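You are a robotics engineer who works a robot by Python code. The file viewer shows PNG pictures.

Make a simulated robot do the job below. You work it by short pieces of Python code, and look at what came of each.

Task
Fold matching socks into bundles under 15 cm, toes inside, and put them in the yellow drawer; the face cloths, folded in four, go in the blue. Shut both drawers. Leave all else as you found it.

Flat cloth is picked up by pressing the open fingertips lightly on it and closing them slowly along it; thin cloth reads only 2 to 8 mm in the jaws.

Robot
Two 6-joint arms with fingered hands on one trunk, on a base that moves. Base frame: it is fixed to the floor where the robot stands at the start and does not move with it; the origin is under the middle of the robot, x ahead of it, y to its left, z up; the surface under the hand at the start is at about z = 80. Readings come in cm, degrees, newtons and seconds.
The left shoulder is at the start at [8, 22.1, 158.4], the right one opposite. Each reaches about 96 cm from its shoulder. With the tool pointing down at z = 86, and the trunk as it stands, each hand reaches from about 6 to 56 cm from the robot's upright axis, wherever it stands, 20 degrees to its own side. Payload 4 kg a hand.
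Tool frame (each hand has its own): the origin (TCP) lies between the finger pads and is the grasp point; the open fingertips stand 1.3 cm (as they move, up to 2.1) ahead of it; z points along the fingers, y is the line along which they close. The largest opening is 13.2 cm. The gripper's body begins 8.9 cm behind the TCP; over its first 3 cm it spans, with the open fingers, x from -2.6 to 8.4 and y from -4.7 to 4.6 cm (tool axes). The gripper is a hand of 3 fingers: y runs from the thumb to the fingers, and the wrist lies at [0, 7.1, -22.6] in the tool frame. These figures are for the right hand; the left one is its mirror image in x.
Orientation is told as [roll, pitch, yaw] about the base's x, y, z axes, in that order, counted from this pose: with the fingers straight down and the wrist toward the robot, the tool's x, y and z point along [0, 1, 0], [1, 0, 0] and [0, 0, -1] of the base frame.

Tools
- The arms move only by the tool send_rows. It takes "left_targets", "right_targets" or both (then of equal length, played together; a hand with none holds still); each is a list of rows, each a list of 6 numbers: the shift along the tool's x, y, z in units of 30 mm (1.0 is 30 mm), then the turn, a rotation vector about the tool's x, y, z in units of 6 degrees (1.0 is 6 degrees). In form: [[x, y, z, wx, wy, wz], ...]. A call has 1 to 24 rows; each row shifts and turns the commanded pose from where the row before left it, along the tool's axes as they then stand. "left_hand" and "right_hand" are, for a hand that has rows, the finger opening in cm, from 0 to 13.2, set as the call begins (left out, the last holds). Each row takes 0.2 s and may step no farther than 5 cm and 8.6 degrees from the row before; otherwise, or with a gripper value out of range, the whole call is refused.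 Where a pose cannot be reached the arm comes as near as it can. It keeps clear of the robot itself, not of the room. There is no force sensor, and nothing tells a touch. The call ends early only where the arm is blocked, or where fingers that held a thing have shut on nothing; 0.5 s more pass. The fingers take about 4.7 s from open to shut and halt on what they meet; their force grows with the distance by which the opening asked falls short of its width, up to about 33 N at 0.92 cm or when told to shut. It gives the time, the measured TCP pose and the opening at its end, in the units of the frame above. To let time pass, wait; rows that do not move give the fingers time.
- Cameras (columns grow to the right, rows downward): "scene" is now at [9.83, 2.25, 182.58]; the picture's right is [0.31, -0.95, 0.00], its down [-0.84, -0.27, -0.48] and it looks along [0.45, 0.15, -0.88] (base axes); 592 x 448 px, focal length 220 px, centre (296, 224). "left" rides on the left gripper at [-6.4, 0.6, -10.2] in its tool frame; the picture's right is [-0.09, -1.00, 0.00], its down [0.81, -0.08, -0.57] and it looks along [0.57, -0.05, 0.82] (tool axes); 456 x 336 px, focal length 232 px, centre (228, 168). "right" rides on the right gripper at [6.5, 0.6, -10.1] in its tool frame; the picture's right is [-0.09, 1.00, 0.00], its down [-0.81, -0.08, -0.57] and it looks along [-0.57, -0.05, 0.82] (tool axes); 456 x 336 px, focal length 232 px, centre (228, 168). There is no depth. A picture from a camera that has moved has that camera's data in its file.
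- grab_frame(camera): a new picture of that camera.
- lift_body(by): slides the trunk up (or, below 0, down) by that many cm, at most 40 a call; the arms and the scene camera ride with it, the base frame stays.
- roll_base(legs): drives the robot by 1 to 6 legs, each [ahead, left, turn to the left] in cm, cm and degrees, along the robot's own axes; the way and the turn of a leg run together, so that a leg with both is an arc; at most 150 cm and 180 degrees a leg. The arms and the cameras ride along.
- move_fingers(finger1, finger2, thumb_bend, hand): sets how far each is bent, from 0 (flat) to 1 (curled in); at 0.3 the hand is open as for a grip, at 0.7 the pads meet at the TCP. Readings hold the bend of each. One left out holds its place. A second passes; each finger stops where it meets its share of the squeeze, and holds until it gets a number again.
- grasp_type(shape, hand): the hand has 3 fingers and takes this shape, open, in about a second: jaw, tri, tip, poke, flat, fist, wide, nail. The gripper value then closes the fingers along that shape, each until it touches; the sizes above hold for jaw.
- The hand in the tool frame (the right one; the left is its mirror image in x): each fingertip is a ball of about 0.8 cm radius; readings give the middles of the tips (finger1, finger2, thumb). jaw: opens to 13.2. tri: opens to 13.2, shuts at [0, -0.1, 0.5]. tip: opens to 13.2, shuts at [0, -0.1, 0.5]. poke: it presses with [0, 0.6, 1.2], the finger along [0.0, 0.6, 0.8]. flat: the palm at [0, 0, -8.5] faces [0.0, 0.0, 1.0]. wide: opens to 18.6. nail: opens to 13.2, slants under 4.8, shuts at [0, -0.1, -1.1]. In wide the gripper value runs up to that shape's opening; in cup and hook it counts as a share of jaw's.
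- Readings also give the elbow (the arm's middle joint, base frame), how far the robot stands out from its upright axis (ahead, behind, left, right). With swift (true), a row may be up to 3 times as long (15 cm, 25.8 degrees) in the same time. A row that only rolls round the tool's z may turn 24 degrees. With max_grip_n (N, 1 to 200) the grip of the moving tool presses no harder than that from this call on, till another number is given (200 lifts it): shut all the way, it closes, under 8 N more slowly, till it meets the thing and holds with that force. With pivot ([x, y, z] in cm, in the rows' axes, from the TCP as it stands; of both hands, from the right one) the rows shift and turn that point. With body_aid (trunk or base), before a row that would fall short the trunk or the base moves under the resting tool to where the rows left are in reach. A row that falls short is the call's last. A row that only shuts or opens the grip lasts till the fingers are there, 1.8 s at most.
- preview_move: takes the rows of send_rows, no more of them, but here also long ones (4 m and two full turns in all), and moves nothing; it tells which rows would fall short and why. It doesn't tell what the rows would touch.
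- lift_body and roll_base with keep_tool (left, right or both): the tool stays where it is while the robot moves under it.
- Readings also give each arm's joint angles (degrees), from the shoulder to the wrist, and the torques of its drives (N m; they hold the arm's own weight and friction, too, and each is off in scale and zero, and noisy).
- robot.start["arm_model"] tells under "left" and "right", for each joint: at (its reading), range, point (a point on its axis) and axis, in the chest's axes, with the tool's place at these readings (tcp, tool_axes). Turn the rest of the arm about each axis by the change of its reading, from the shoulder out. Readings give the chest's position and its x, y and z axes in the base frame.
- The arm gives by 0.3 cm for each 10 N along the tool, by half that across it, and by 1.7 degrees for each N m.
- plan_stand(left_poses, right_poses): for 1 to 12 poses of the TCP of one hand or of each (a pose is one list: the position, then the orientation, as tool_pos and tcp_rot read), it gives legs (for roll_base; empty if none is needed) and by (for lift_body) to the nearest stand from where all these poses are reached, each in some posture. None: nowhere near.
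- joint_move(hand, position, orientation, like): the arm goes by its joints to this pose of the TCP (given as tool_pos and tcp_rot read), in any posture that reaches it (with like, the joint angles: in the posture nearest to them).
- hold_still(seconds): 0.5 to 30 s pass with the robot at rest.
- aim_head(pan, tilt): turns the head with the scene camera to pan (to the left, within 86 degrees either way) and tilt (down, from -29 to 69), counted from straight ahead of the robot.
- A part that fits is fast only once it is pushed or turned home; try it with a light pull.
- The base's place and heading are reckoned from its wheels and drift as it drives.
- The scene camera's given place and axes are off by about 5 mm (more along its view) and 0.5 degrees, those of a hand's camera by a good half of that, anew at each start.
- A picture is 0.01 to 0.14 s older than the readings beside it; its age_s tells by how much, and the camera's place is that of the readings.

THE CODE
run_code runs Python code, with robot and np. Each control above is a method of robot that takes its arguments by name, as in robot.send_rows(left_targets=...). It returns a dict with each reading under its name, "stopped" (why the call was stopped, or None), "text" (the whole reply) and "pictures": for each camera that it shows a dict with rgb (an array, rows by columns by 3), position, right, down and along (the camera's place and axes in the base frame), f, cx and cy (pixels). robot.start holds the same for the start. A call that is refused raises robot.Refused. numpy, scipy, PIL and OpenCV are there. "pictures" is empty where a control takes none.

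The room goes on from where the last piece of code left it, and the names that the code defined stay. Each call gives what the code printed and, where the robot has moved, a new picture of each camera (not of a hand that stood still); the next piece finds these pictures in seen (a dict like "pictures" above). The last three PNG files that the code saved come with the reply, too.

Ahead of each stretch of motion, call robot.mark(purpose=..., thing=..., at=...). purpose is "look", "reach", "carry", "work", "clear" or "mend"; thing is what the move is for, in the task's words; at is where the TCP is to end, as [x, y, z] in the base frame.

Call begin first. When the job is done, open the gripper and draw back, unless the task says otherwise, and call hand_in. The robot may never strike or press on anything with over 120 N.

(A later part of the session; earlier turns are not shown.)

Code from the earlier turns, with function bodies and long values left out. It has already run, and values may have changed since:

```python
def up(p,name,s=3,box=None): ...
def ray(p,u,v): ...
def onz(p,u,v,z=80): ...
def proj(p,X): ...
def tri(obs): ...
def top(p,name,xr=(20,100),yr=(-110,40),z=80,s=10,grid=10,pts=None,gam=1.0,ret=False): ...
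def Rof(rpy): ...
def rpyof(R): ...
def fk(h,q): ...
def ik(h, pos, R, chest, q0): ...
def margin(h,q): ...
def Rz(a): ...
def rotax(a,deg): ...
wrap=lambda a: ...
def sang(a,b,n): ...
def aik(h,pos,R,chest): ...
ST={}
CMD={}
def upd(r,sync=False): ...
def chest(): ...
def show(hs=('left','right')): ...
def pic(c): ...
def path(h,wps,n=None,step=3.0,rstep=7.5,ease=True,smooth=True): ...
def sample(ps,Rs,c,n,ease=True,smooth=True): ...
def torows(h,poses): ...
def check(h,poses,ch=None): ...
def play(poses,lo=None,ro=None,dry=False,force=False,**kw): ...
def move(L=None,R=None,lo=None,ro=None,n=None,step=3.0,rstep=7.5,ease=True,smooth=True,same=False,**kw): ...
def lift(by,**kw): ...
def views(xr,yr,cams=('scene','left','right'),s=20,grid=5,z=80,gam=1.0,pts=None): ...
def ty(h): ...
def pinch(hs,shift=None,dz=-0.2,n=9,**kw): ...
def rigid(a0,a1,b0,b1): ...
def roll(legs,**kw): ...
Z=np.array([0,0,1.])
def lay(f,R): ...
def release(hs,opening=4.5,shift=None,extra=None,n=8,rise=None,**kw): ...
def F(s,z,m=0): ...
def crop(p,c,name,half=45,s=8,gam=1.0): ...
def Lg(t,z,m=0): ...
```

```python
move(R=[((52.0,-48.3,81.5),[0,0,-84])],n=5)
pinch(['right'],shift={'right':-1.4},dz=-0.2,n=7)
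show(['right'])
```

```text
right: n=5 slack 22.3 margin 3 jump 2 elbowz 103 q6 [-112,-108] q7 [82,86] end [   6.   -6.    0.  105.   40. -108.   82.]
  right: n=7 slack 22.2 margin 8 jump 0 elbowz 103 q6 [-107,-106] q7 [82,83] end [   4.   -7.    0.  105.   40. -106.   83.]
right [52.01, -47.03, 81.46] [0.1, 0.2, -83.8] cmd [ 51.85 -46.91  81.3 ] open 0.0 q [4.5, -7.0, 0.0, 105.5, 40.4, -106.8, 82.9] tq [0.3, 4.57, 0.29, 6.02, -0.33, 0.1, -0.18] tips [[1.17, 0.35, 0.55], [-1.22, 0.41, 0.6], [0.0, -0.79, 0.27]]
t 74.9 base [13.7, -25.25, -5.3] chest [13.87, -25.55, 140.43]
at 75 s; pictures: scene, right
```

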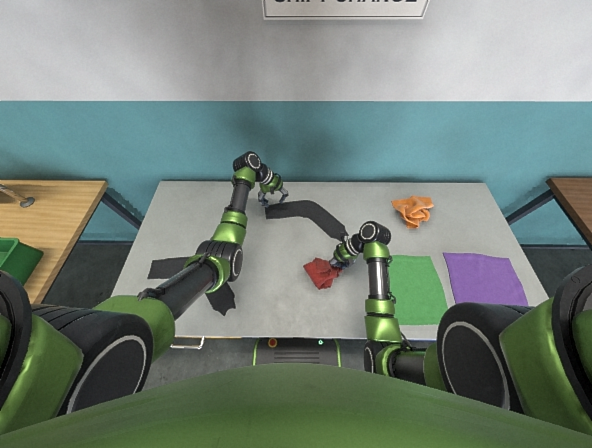

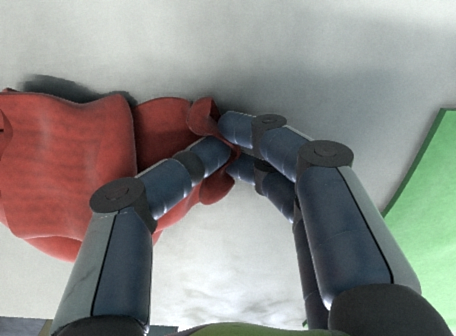

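```python
robot.mark(purpose="mend", thing="loose cuff of the red sock bundle", at=[51,-38.6,86.2])
move(R=[((51.8,-46.7,84.3),None),((51.6,-44.8,87.2),[0,0,-86]),((51.3,-41.3,87.9),[0,0,-86]),((51.0,-38.6,86.2),[0,0,-86])],step=1.5)
show(['right'])
V=views((35,62),(-52,-25),s=30,z=82,pts=[CMD['right'][0]],cams=('scene','right'))
up(pic('left'),'c.png',5,(230,250,380,336))
```

```text
right: n=10 slack 23.1 margin 4 jump 3 elbowz 103 q6 [-111,-102] q7 [84,101] end [ -10.   -8.    0.  115.   41. -102.  101.]
right [51.06, -38.77, 86.24] [0.0, -0.1, -85.8] cmd [ 51.  -38.6  86.2] open 0.0 q [-10.0, -8.6, 0.0, 115.2, 41.0, -102.3, 100.9] tq [-0.1, 5.62, 0.37, 7.79, 0.47, 0.16, -0.2] tips [[1.17, 0.35, 0.55], [-1.22, 0.41, 0.6], [0.01, -0.76, 0.3]]
t 78.5 base [13.7, -25.25, -5.3] chest [13.9, -25.56, 140.44]
at 81 s; pictures: scene, right, v_scene.png, v_right.png, c.png
```

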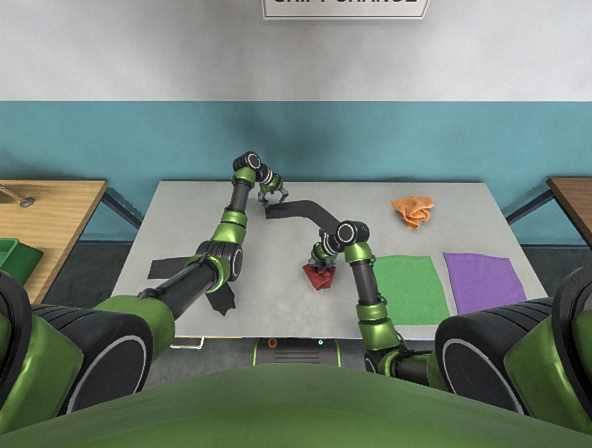

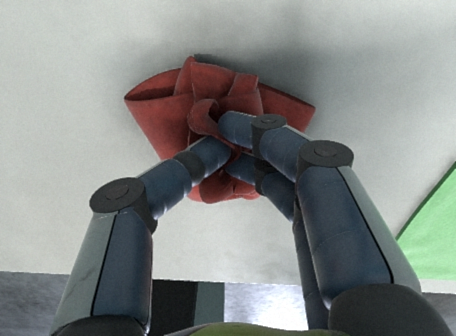

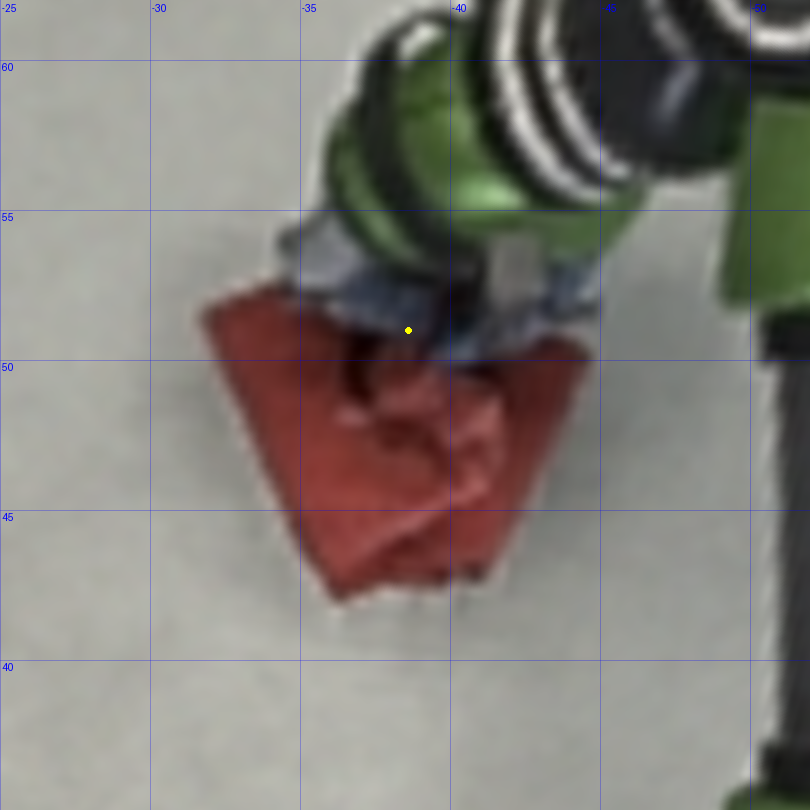

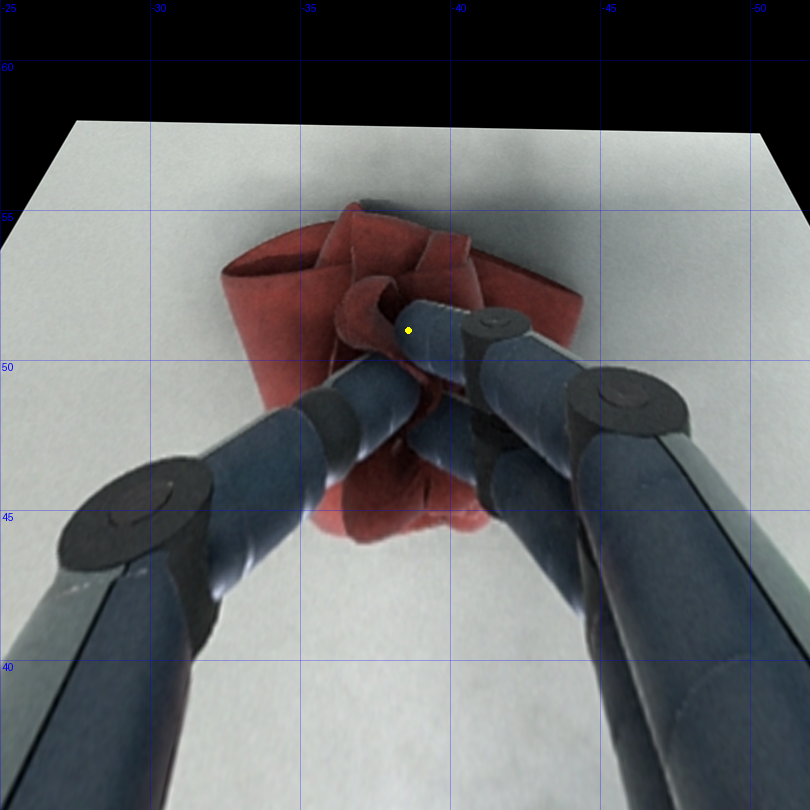

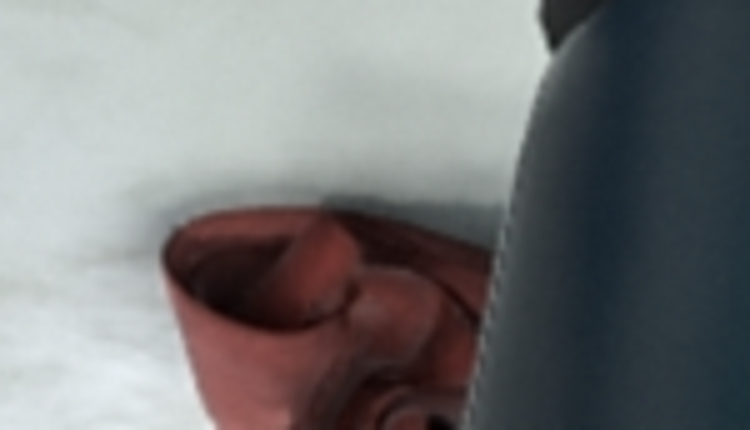

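```python
robot.mark(purpose="clear", thing="red sock bundle", at=[54,-38,92])
release(['right'],opening=4.5,shift={'right':-2.8},extra={'right':[0,0,-.7]},n=7,rise=[3,-1.0,6.0])
show(['right'])
V=views((35,62),(-52,-25),s=30,z=82,pts=[CMD['right'][0]],cams=('scene','right'))
up(pic('left'),'c.png',5,(230,250,380,336))
```

```text
right: n=12 slack 26.3 margin 8 jump 3 elbowz 103 q6 [-107,-98] q7 [101,109] end [ -13.   -2.    0.  117.   42. -107.  109.]
right [53.9, -36.98, 91.52] [0.1, 0.0, -85.8] cmd [ 53.8  -36.81  91.5 ] open 4.65 q [-12.5, -2.0, 0.0, 117.6, 42.3, -107.5, 108.9] tq [0.48, 8.8, 0.42, 7.7, 0.33, 0.07, -0.13] tips [[1.13, 3.1, 0.54], [-1.19, 3.13, 0.53], [-0.04, -3.22, 0.39]]
t 84.8 base [13.7, -25.25, -5.3] chest [13.92, -25.57, 140.44]
at 85 s; pictures: scene, right, v_scene.png, v_right.png, c.png
```

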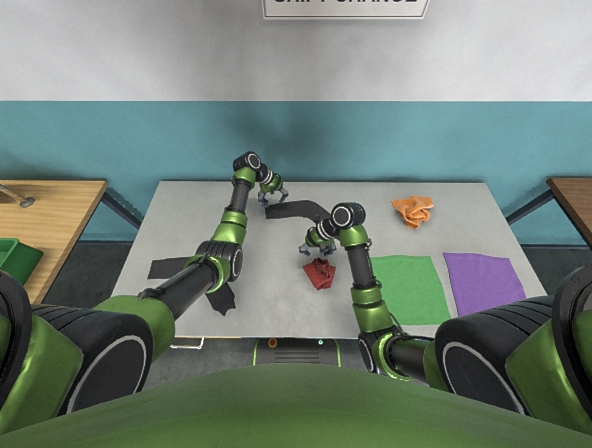

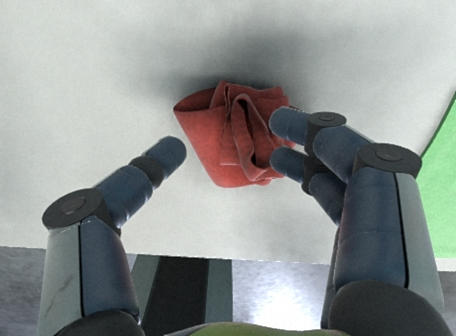

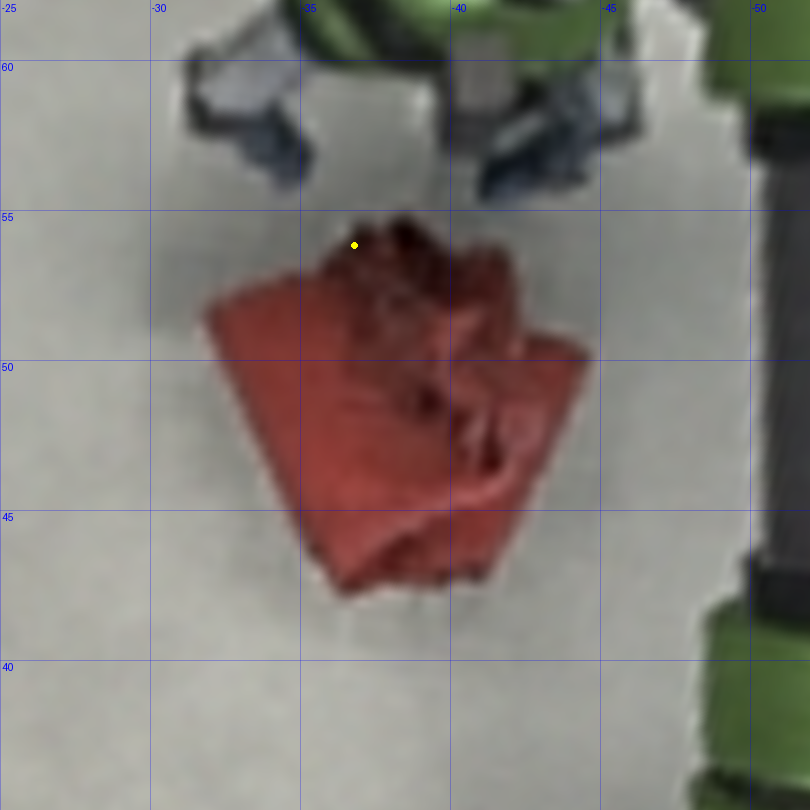

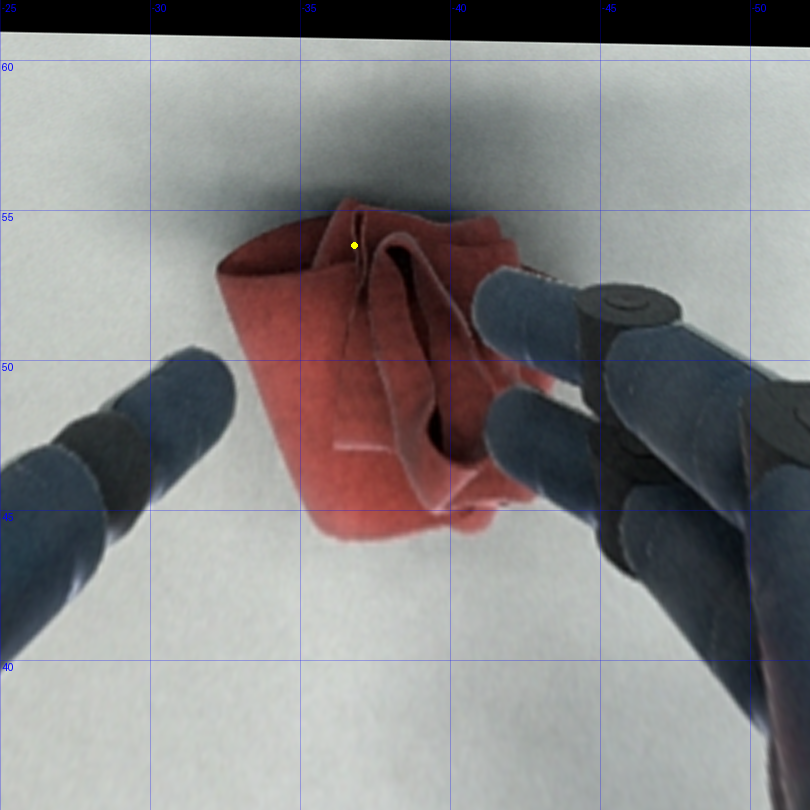

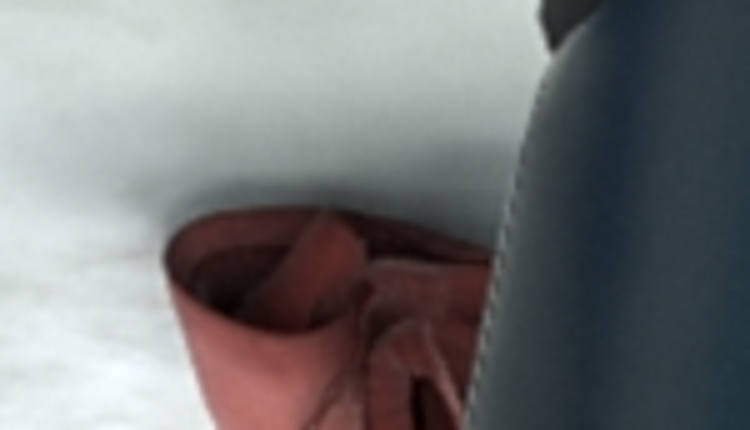

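```python
robot.mark(purpose="reach", thing="far black sock", at=[65.4,-49.3,81.5])
move(R=[((60,-43,91),[0,0,-114]),((65.4,-49.3,86.5),[0,0,-141])],L=[((80.3,-20.2,86.5),[0,0,93])],lo=3.3,ro=3.3,step=2.8)
show()
def tips(h): 
    o=(ST[h+'_opening']+1.6)/2; return [CMD[h][0]+ty(h)*o,CMD[h][0]-ty(h)*o]
V=views((55,90),(-60,-10),s=20,z=80.3,pts=tips('left')+tips('right'),gam=.7)
```

```text
left: n=9 slack 6.9 margin 29 jump 0 elbowz 110 q6 [-86,-86] q7 [102,104] end [ -3.  31.   0.  63.  39. -86. 102.]
  right: n=9 slack 20.6 margin 10 jump 5 elbowz 103 q6 [-105,-77] q7 [111,134] end [  2.   5.   0. 101.  28. -77. 134.]
left [80.34, -20.31, 86.54] [-0.1, -0.2, 92.9] cmd [ 80.3 -20.2  86.5] open 3.3 q [-3.6, 30.5, 0.0, 64.5, 38.8, -86.1, 102.3] tq [1.76, 23.44, 1.59, 7.5, 0.56, 0.23, -0.11] tips [[-1.18, 2.43, 0.55], [1.28, 2.38, 0.49], [-0.04, -2.69, 0.4]]
right [65.49, -49.45, 86.49] [0.1, 0.3, -140.9] cmd [ 65.4 -49.3  86.5] open 3.35 q [2.5, 4.4, 0.0, 101.7, 28.9, -77.6, 133.8] tq [0.45, 10.68, 0.37, 8.77, 0.25, 0.38, -0.19] tips [[1.22, 2.48, 0.55], [-1.26, 2.43, 0.47], [0.02, -2.56, 0.39]]
t 87.6 base [13.7, -25.25, -5.3] chest [13.96, -25.59, 140.44]
at 88 s; pictures: scene, right, left, v_scene.png, v_left.png, v_right.png
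```

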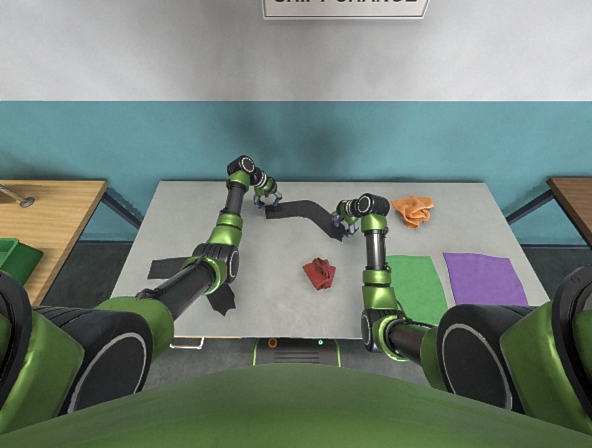

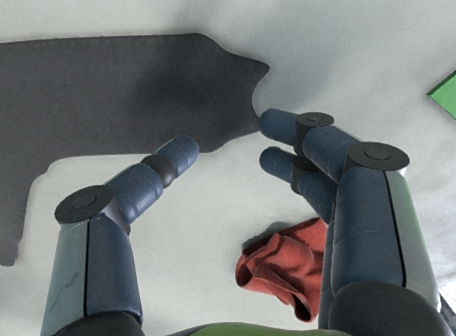

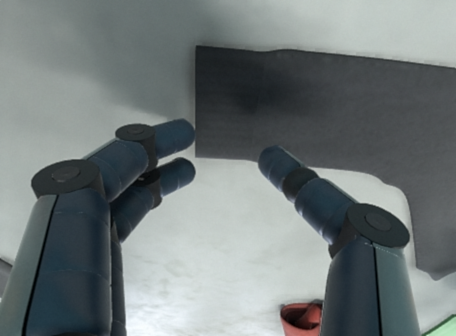

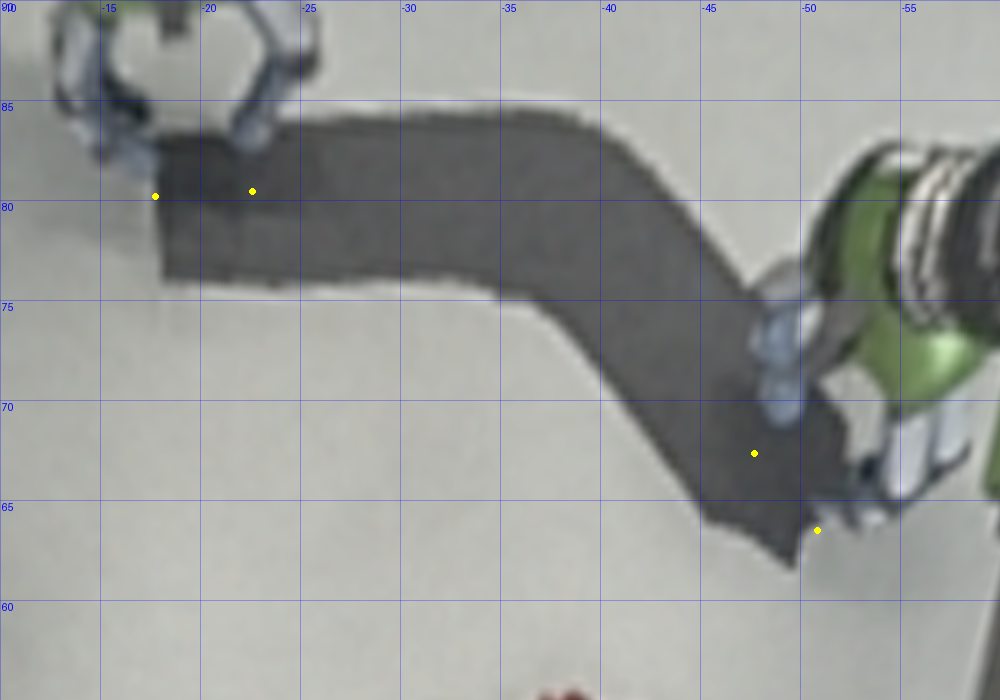

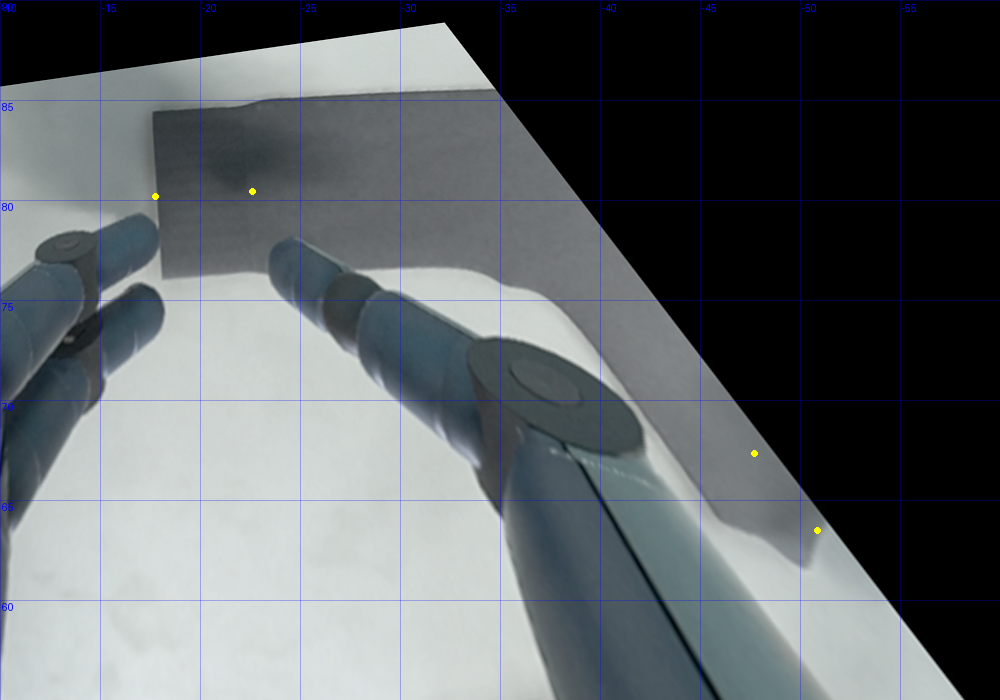

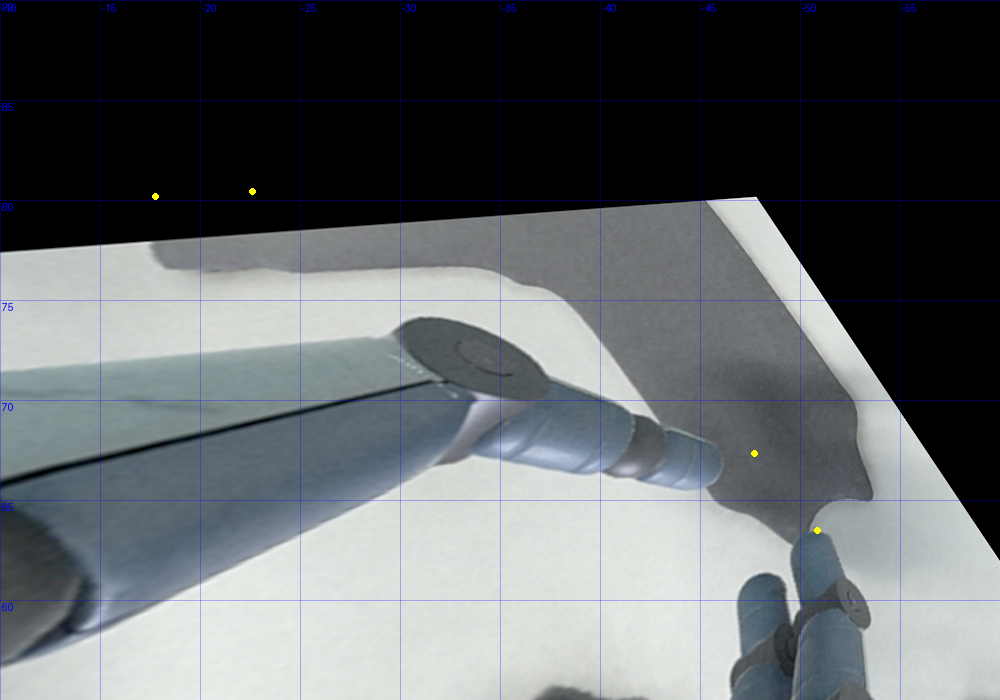

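```python
robot.mark(purpose="reach", thing="far black sock", at=[80.4,-21.3,81.3])
move(L=[((80.4,-19.7,81.5),[0,0,93])],R=[((66.2,-49.6,81.5),[0,0,-141])],n=5)
pinch(['left','right'],shift={'left':-1.5,'right':-1.5},dz=-0.2,n=7)
show()
GB={h:(CMD[h][0].copy(),CMD[h][1].copy()) for h in CMD}
```

```text
left: n=5 slack 4.4 margin 30 jump 3 elbowz 110 q6 [-85,-79] q7 [95,101] end [ -3.  32.   0.  52.  40. -79.  95.]
  right: n=5 slack 16.8 margin 38 jump 2 elbowz 103 q6 [-76,-70] q7 [130,134] end [  2.   5.   0.  92.  30. -70. 130.]
  left: n=7 slack 4.0 margin 37 jump 0 elbowz 111 q6 [-78,-77] q7 [95,96] end [ -4.  33.   0.  50.  40. -77.  96.]
  right: n=7 slack 15.9 margin 41 jump 0 elbowz 104 q6 [-70,-69] q7 [130,131] end [  1.   7.   0.  90.  29. -69. 131.]
left [80.5, -21.29, 81.58] [-0.3, -0.1, 92.9] cmd [ 80.48 -21.2   81.3 ] open 0.0 q [-4.6, 32.5, 0.0, 52.9, 39.7, -77.8, 96.7] tq [1.2, 20.38, 1.3, 5.71, 0.34, 0.15, -0.08] tips [[-1.26, 0.48, 0.74], [1.14, 0.67, 0.76], [-0.04, -0.92, 0.49]]
right [67.5, -48.76, 81.64] [0.1, 0.4, -140.9] cmd [ 67.37 -48.66  81.3 ] open 0.0 q [1.3, 6.7, 0.0, 90.6, 29.8, -69.3, 130.4] tq [0.53, 9.06, 0.52, 5.63, 0.01, 0.21, -0.15] tips [[1.26, 0.65, 0.66], [-1.17, 0.53, 0.66], [-0.02, -0.89, 0.55]]
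t 91.3 base [13.7, -25.24, -5.3] chest [13.79, -25.54, 140.45]
at 92 s; pictures: scene, right, left
```

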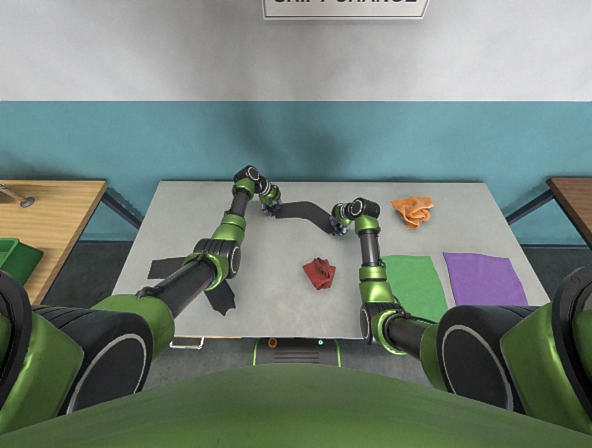

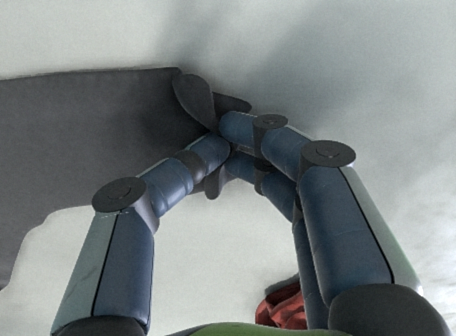

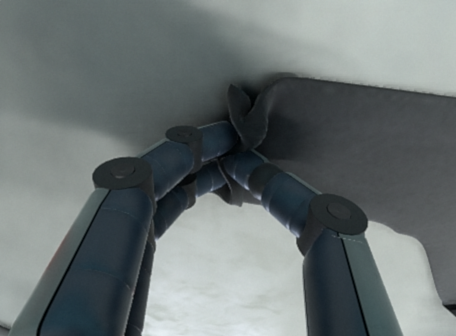

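```python
robot.mark(purpose="carry", thing="far black sock", at=[57.4,24.5,82])
lift(14.5)
show()
up(pic('left'),'a.png',1);up(pic('right'),'b.png',1)
for cz in(155,):
  for h,p,y in(('left',(57.4,24.5,82),89),('left',(62,21.5,93),89),('right',(42,-2.5,82),-147),('right',(47,-6,93),-147),('right',(53,5,84),-147),('right',(57,12,84),-100),('left',(57,8,85),89)):
    s=aik(h,p,Rof([0,0,y]),(8.4,12,cz,-5.3))[0];print(h,p,s[0].round(0),round(s[2],1))
```

```text
left [80.5, -21.37, 95.75] [-0.1, -0.2, 92.9] cmd [ 80.5  -21.37  95.75] open 0.0 q [-4.6, 32.5, 0.0, 52.4, 39.7, -77.6, 96.6] tq [1.96, 23.93, 1.64, 7.2, 0.51, 0.21, -0.09] tips [[-1.25, 0.22, 0.54], [1.24, 0.65, 0.58], [0.0, -0.63, 0.42]]
right [67.45, -48.81, 95.64] [0.0, 0.2, -140.9] cmd [ 67.45 -48.81  95.64] open 0.0 q [1.3, 6.6, 0.0, 90.1, 29.8, -68.9, 130.1] tq [0.63, 11.95, 0.28, 8.45, 0.22, 0.38, -0.19] tips [[1.16, 0.38, 0.53], [-1.22, 0.45, 0.67], [0.05, -0.7, 0.37]]
t 94.1 base [13.7, -25.25, -5.3] chest [13.97, -25.59, 154.93]
left (57.4, 24.5, 82) [  3.   6.   0.  66.  41. -76.  80.] 7.9
left (62, 21.5, 93) [ -1.  10.   0.  81.  40. -88.  94.] 12.7
right (42, -2.5, 82) [-17. -20.   0.  92.  23. -37. 144.] 16.8
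right (47, -6, 93) [ -7. -17.   0. 109.  23. -59. 143.] 24.2
right (53, 5, 84) [-25.  -2.   0.  80.  13. -39. 160.] 12.2
right (57, 12, 84) [-26.  14.   0.  60.  41. -58. 104.] 6.1
left (57, 8, 85) [-19.  10.   0.  67.  41. -65. 100.] 8.0
at 94 s; pictures: scene, right, left, a.png, b.png
```

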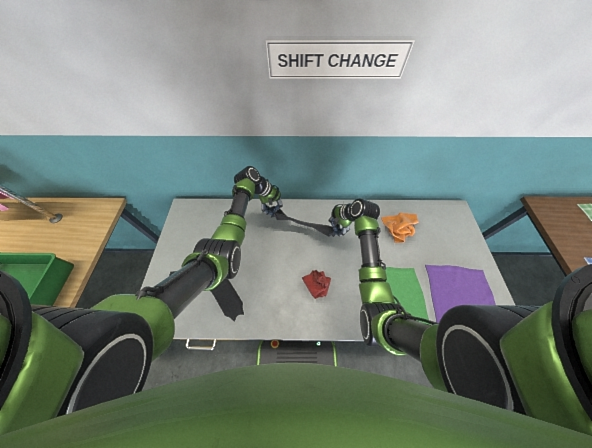

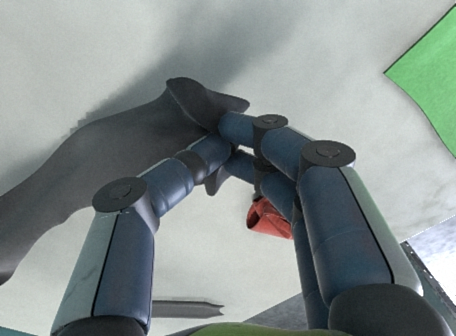

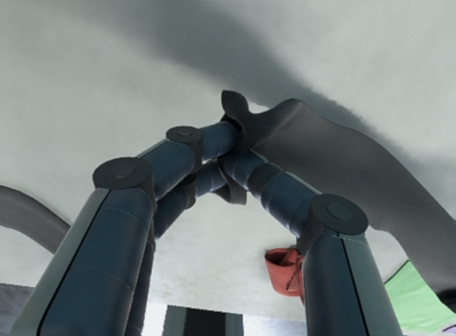

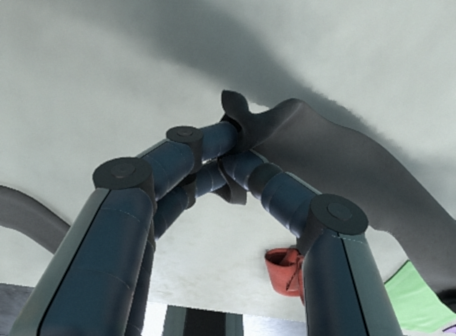

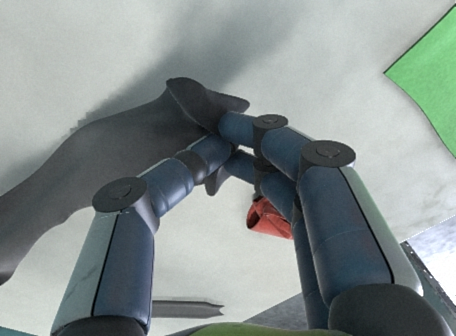

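```python
roll([[-9,38,0]])
show()
V=views((25,75),(-15,40),s=18,z=80.3,gam=.7)
```

```text
left [74.77, 16.73, 95.78] [-0.1, -0.1, 93.0] cmd [74.77 16.73 95.78] open 0.0 q [-4.6, 32.2, 0.0, 52.9, 39.6, -77.8, 96.8] tq [2.02, 24.1, 1.59, 7.17, 0.59, 0.28, -0.16] tips [[-1.25, 0.22, 0.54], [1.24, 0.65, 0.58], [0.0, -0.63, 0.42]]
right [61.81, -10.75, 95.77] [0.1, 0.3, -140.8] cmd [ 61.81 -10.75  95.77] open 0.0 q [1.2, 6.5, 0.0, 90.4, 29.8, -69.0, 130.2] tq [0.74, 12.95, 0.43, 8.29, 0.11, 0.42, -0.17] tips [[1.16, 0.38, 0.53], [-1.22, 0.45, 0.67], [0.05, -0.7, 0.37]]
t 97.1 base [7.97, 12.25, -5.3] chest [8.32, 12.44, 154.93]
at 97 s; pictures: scene, right, left, v_scene.png, v_left.png, v_right.png
```

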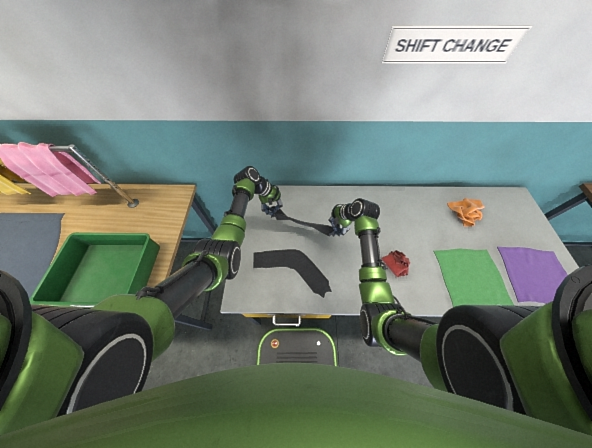

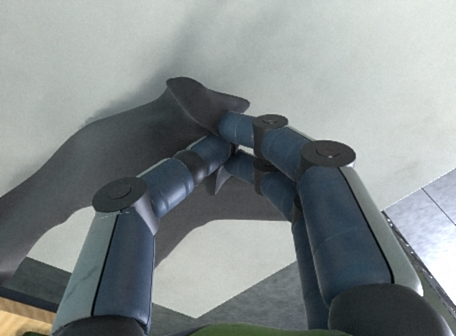

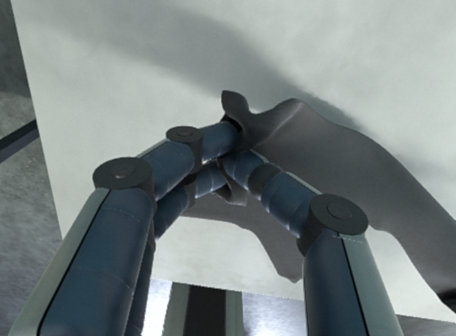

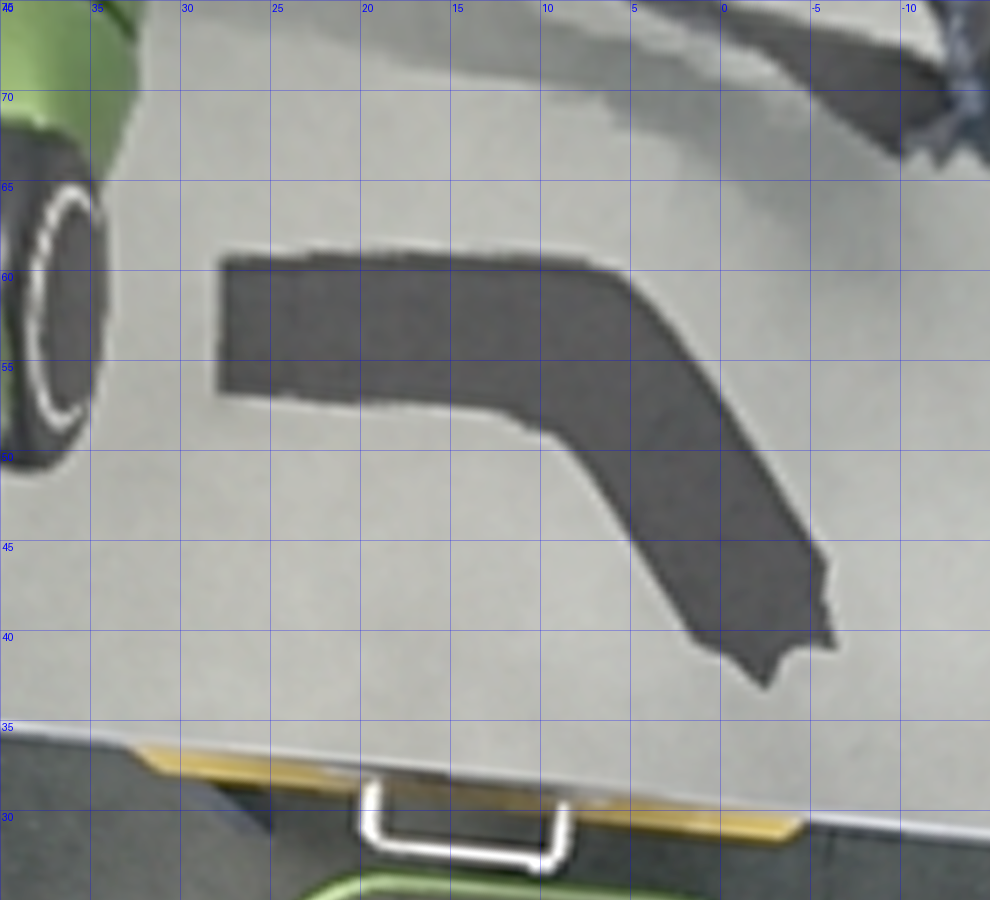

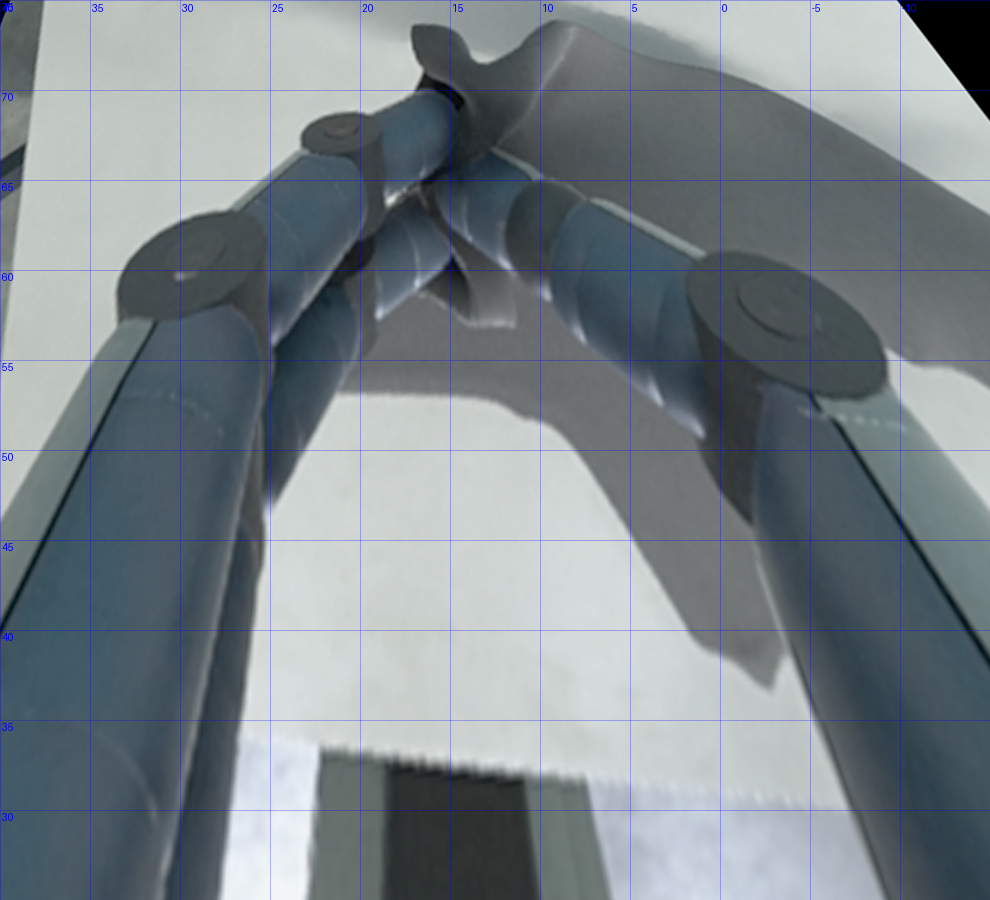

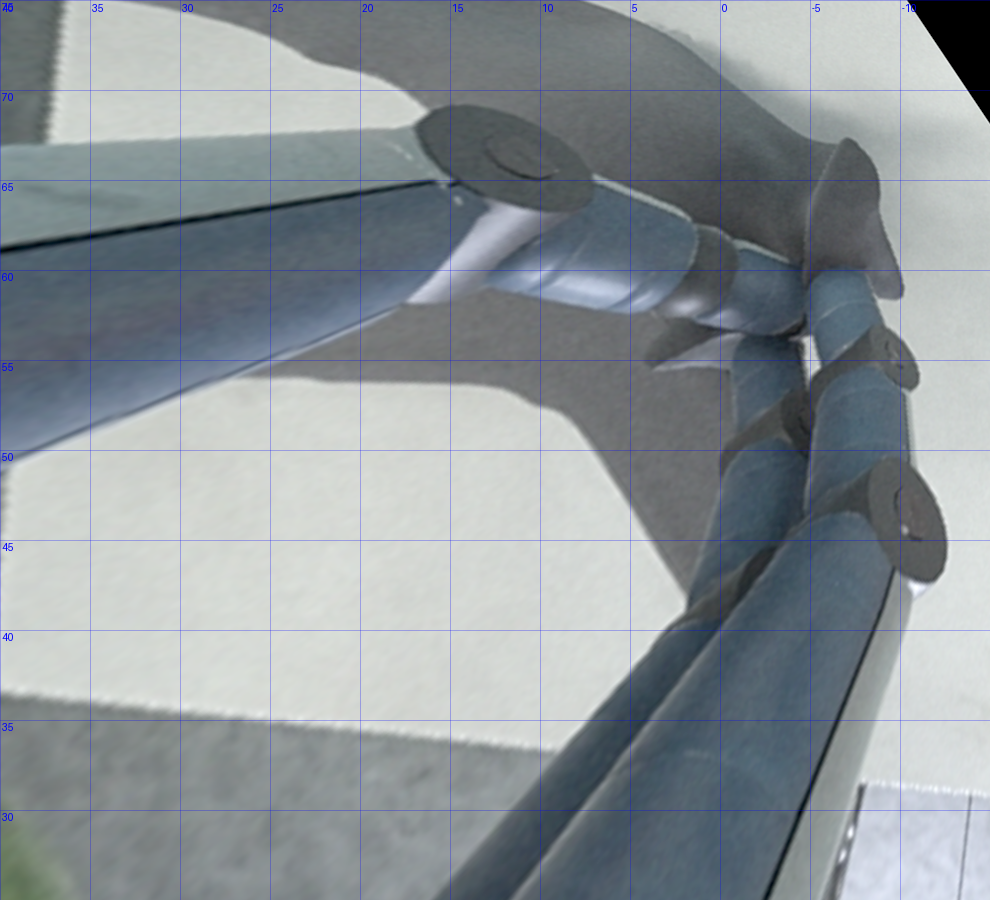

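```python
T,ang=rigid((80.3,-17.85),(64.6,-51.0),(57.6,27.85),(39.7,-4.0))
fl,fr=T(GB['left'][0]),T(GB['right'][0]);fl[2]=fr[2]=82.3
Rl,Rr=Rz(ang)@GB['left'][1],Rz(ang)@GB['right'][1]
c=(fl-fr)/np.linalg.norm(fl-fr);nrm=np.array([c[1],-c[0],0]);print(ang,fl,fr,nrm)
def lay(f,R,sg): return [(f+nrm*8.6+Z*12-sg*c*.3,R),(f+nrm*7.2+Z*8.8-sg*c*.8,R),(f+nrm*3.6+Z*6.3-sg*c*.9,R),(f+nrm*1.4+Z*3.4-sg*c*.7,R),(f+nrm*.4-sg*c*.3,R)]
robot.mark(purpose="carry", thing="far black sock", at=fl.round(1).tolist())
move(L=lay(fl,Rl,1),R=lay(fr,Rr,-1),step=1.7,same=True)
show()
V=views((25,70),(-15,40),s=18,z=80.5,gam=.6)
```

```text
-3.9939358494528943 [57.58028236 24.56074038 82.3       ] [42.58686329 -1.91733364 82.3       ] [ 0.87017471 -0.49274332  0.        ]
  left: n=18 slack 5.0 margin 28 jump 5 elbowz 118 q6 [-87,-76] q7 [81,98] end [  2.   7.   0.  66.  42. -76.  81.]
  right: n=18 slack 16.6 margin 28 jump 4 elbowz 117 q6 [-69,-39] q7 [131,144] end [-16. -18.   0.  92.  25. -39. 141.]
left [57.78, 24.05, 82.34] [-0.1, -0.1, 88.9] cmd [57.78 24.1  82.3 ] open 0.0 q [1.9, 6.5, 0.0, 67.4, 41.3, -76.1, 81.3] tq [1.75, 13.22, 1.52, 6.54, 0.54, 0.14, -0.18] tips [[-1.25, 0.22, 0.54], [1.24, 0.65, 0.58], [0.0, -0.63, 0.42]]
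right [43.05, -1.91, 82.34] [-0.1, -0.1, -144.8] cmd [43.08 -1.85 82.3 ] open 0.0 q [-16.1, -18.0, 0.0, 91.9, 25.0, -39.3, 141.0] tq [0.44, 2.55, 0.22, 7.75, 0.16, 0.43, -0.19] tips [[1.16, 0.38, 0.53], [-1.22, 0.45, 0.67], [0.05, -0.7, 0.37]]
t 101.5 base [7.97, 12.24, -5.3] chest [8.13, 12.34, 154.93]
at 102 s; pictures: scene, right, left, v_scene.png, v_left.png, v_right.png
```

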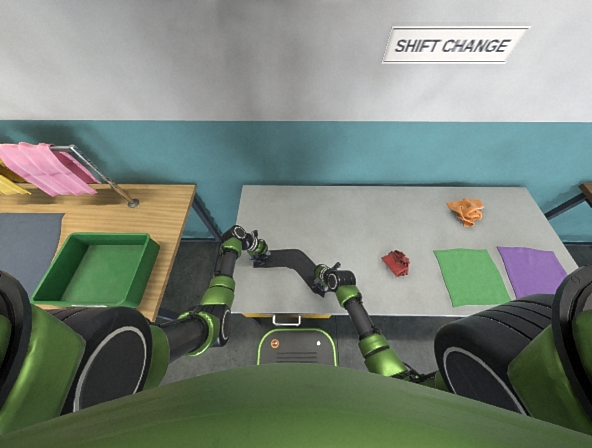

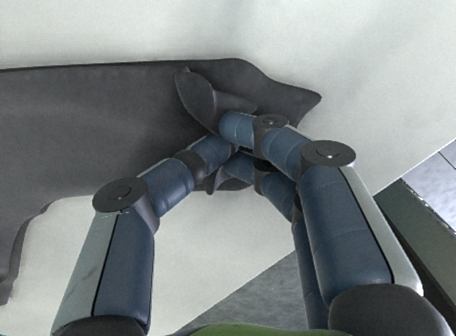

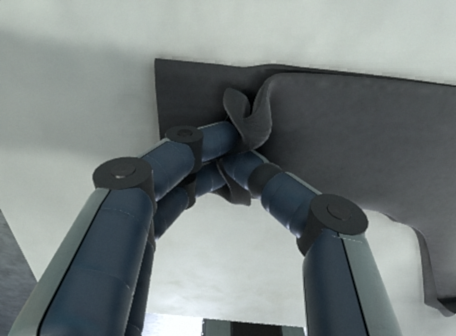

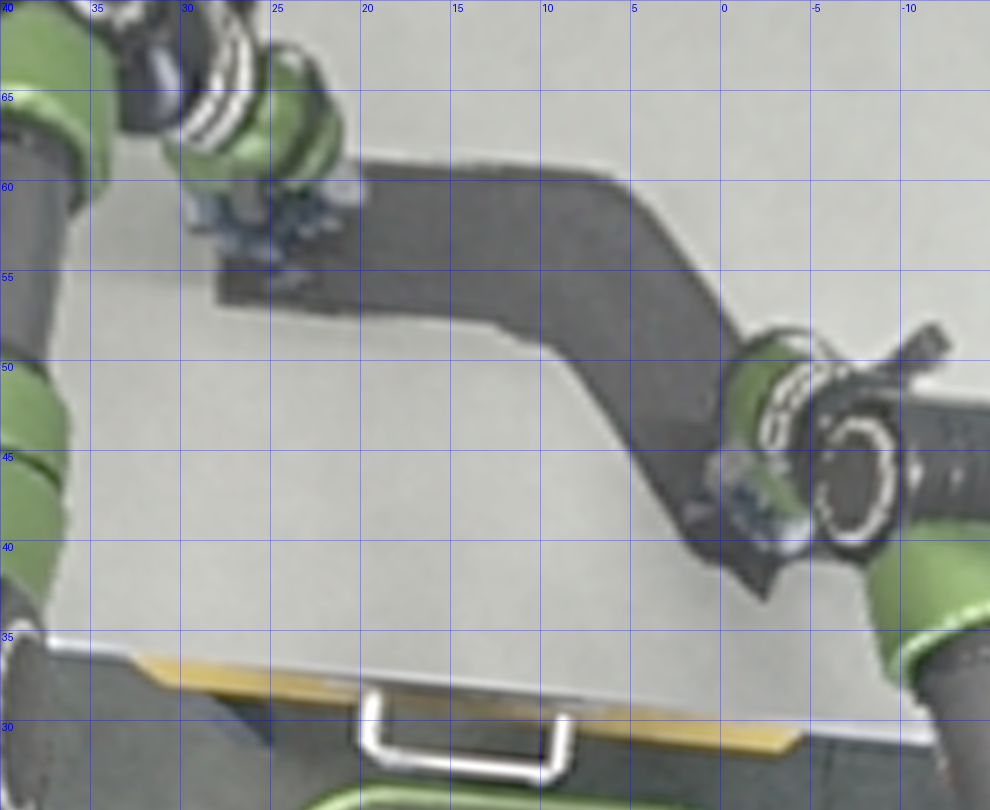

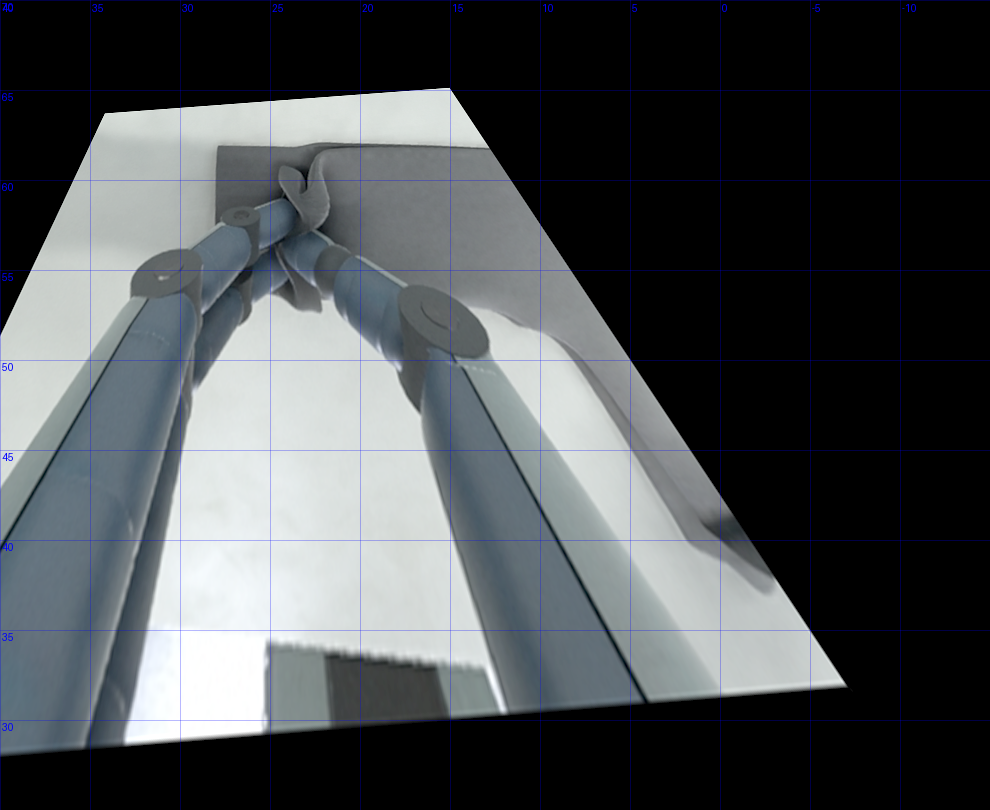

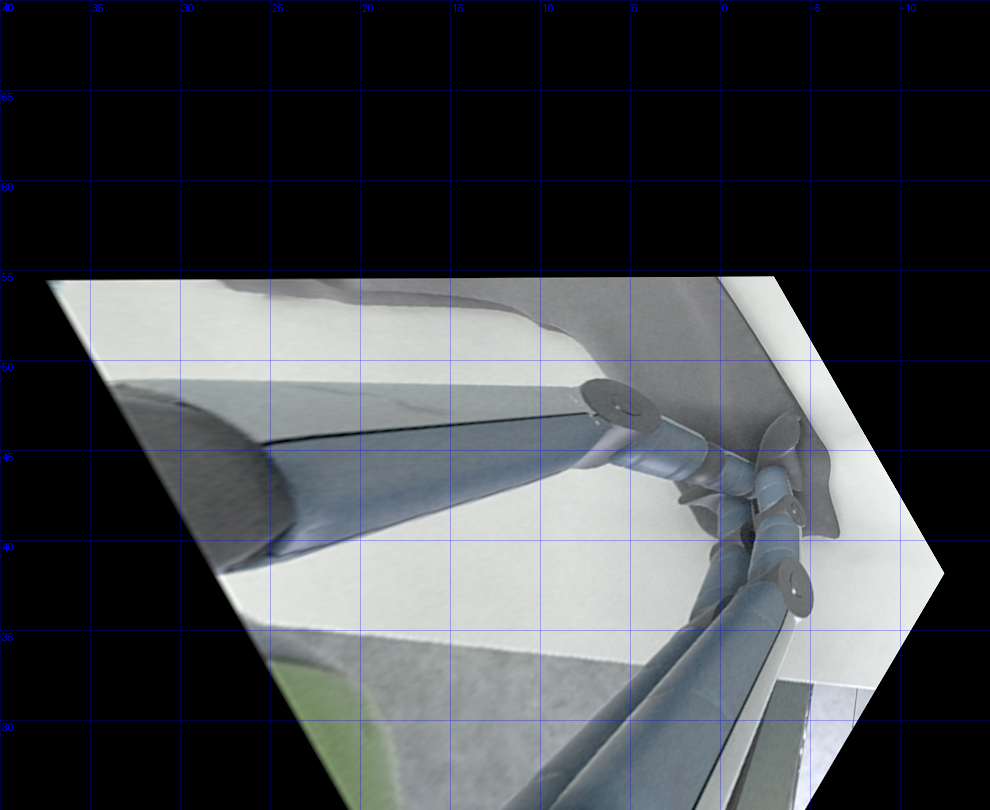

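```python
robot.mark(purpose="clear", thing="black socks", at=[41,-3.3,85.5])
release(['left','right'],opening=3.6,shift={'left':2.4,'right':2.4},n=7,rise=[0,0,3.2])
show()
V=views((25,70),(-15,40),s=18,z=80.5,gam=.6,pts=tips('left')+tips('right'))
```

```text
left: n=12 slack 7.8 margin 32 jump 2 elbowz 118 q6 [-83,-76] q7 [78,82] end [  5.   5.   0.  74.  40. -83.  82.]
  right: n=12 slack 16.7 margin 31 jump 2 elbowz 118 q6 [-44,-39] q7 [138,141] end [-14. -23.   0. 100.  24. -44. 141.]
left [57.83, 26.45, 85.52] [-0.1, -0.1, 88.9] cmd [57.82 26.5  85.5 ] open 3.73 q [5.3, 4.6, 0.0, 75.3, 40.3, -82.8, 82.7] tq [1.77, 12.73, 1.44, 6.91, 0.56, 0.07, -0.13] tips [[-1.17, 2.66, 0.47], [1.13, 2.6, 0.54], [0.1, -2.74, 0.43]]
right [41.09, -3.34, 85.54] [-0.1, -0.1, -144.8] cmd [41.12 -3.23 85.5 ] open 3.6 q [-13.3, -22.8, 0.0, 101.0, 25.0, -44.3, 140.0] tq [0.72, 0.55, 0.17, 8.4, 0.18, 0.29, -0.19] tips [[1.22, 2.66, 0.49], [-1.22, 2.59, 0.51], [-0.01, -2.64, 0.38]]
t 105.2 base [7.97, 12.24, -5.3] chest [8.11, 12.35, 154.93]
at 105 s; pictures: scene, right, left, v_scene.png, v_left.png, v_right.png
```

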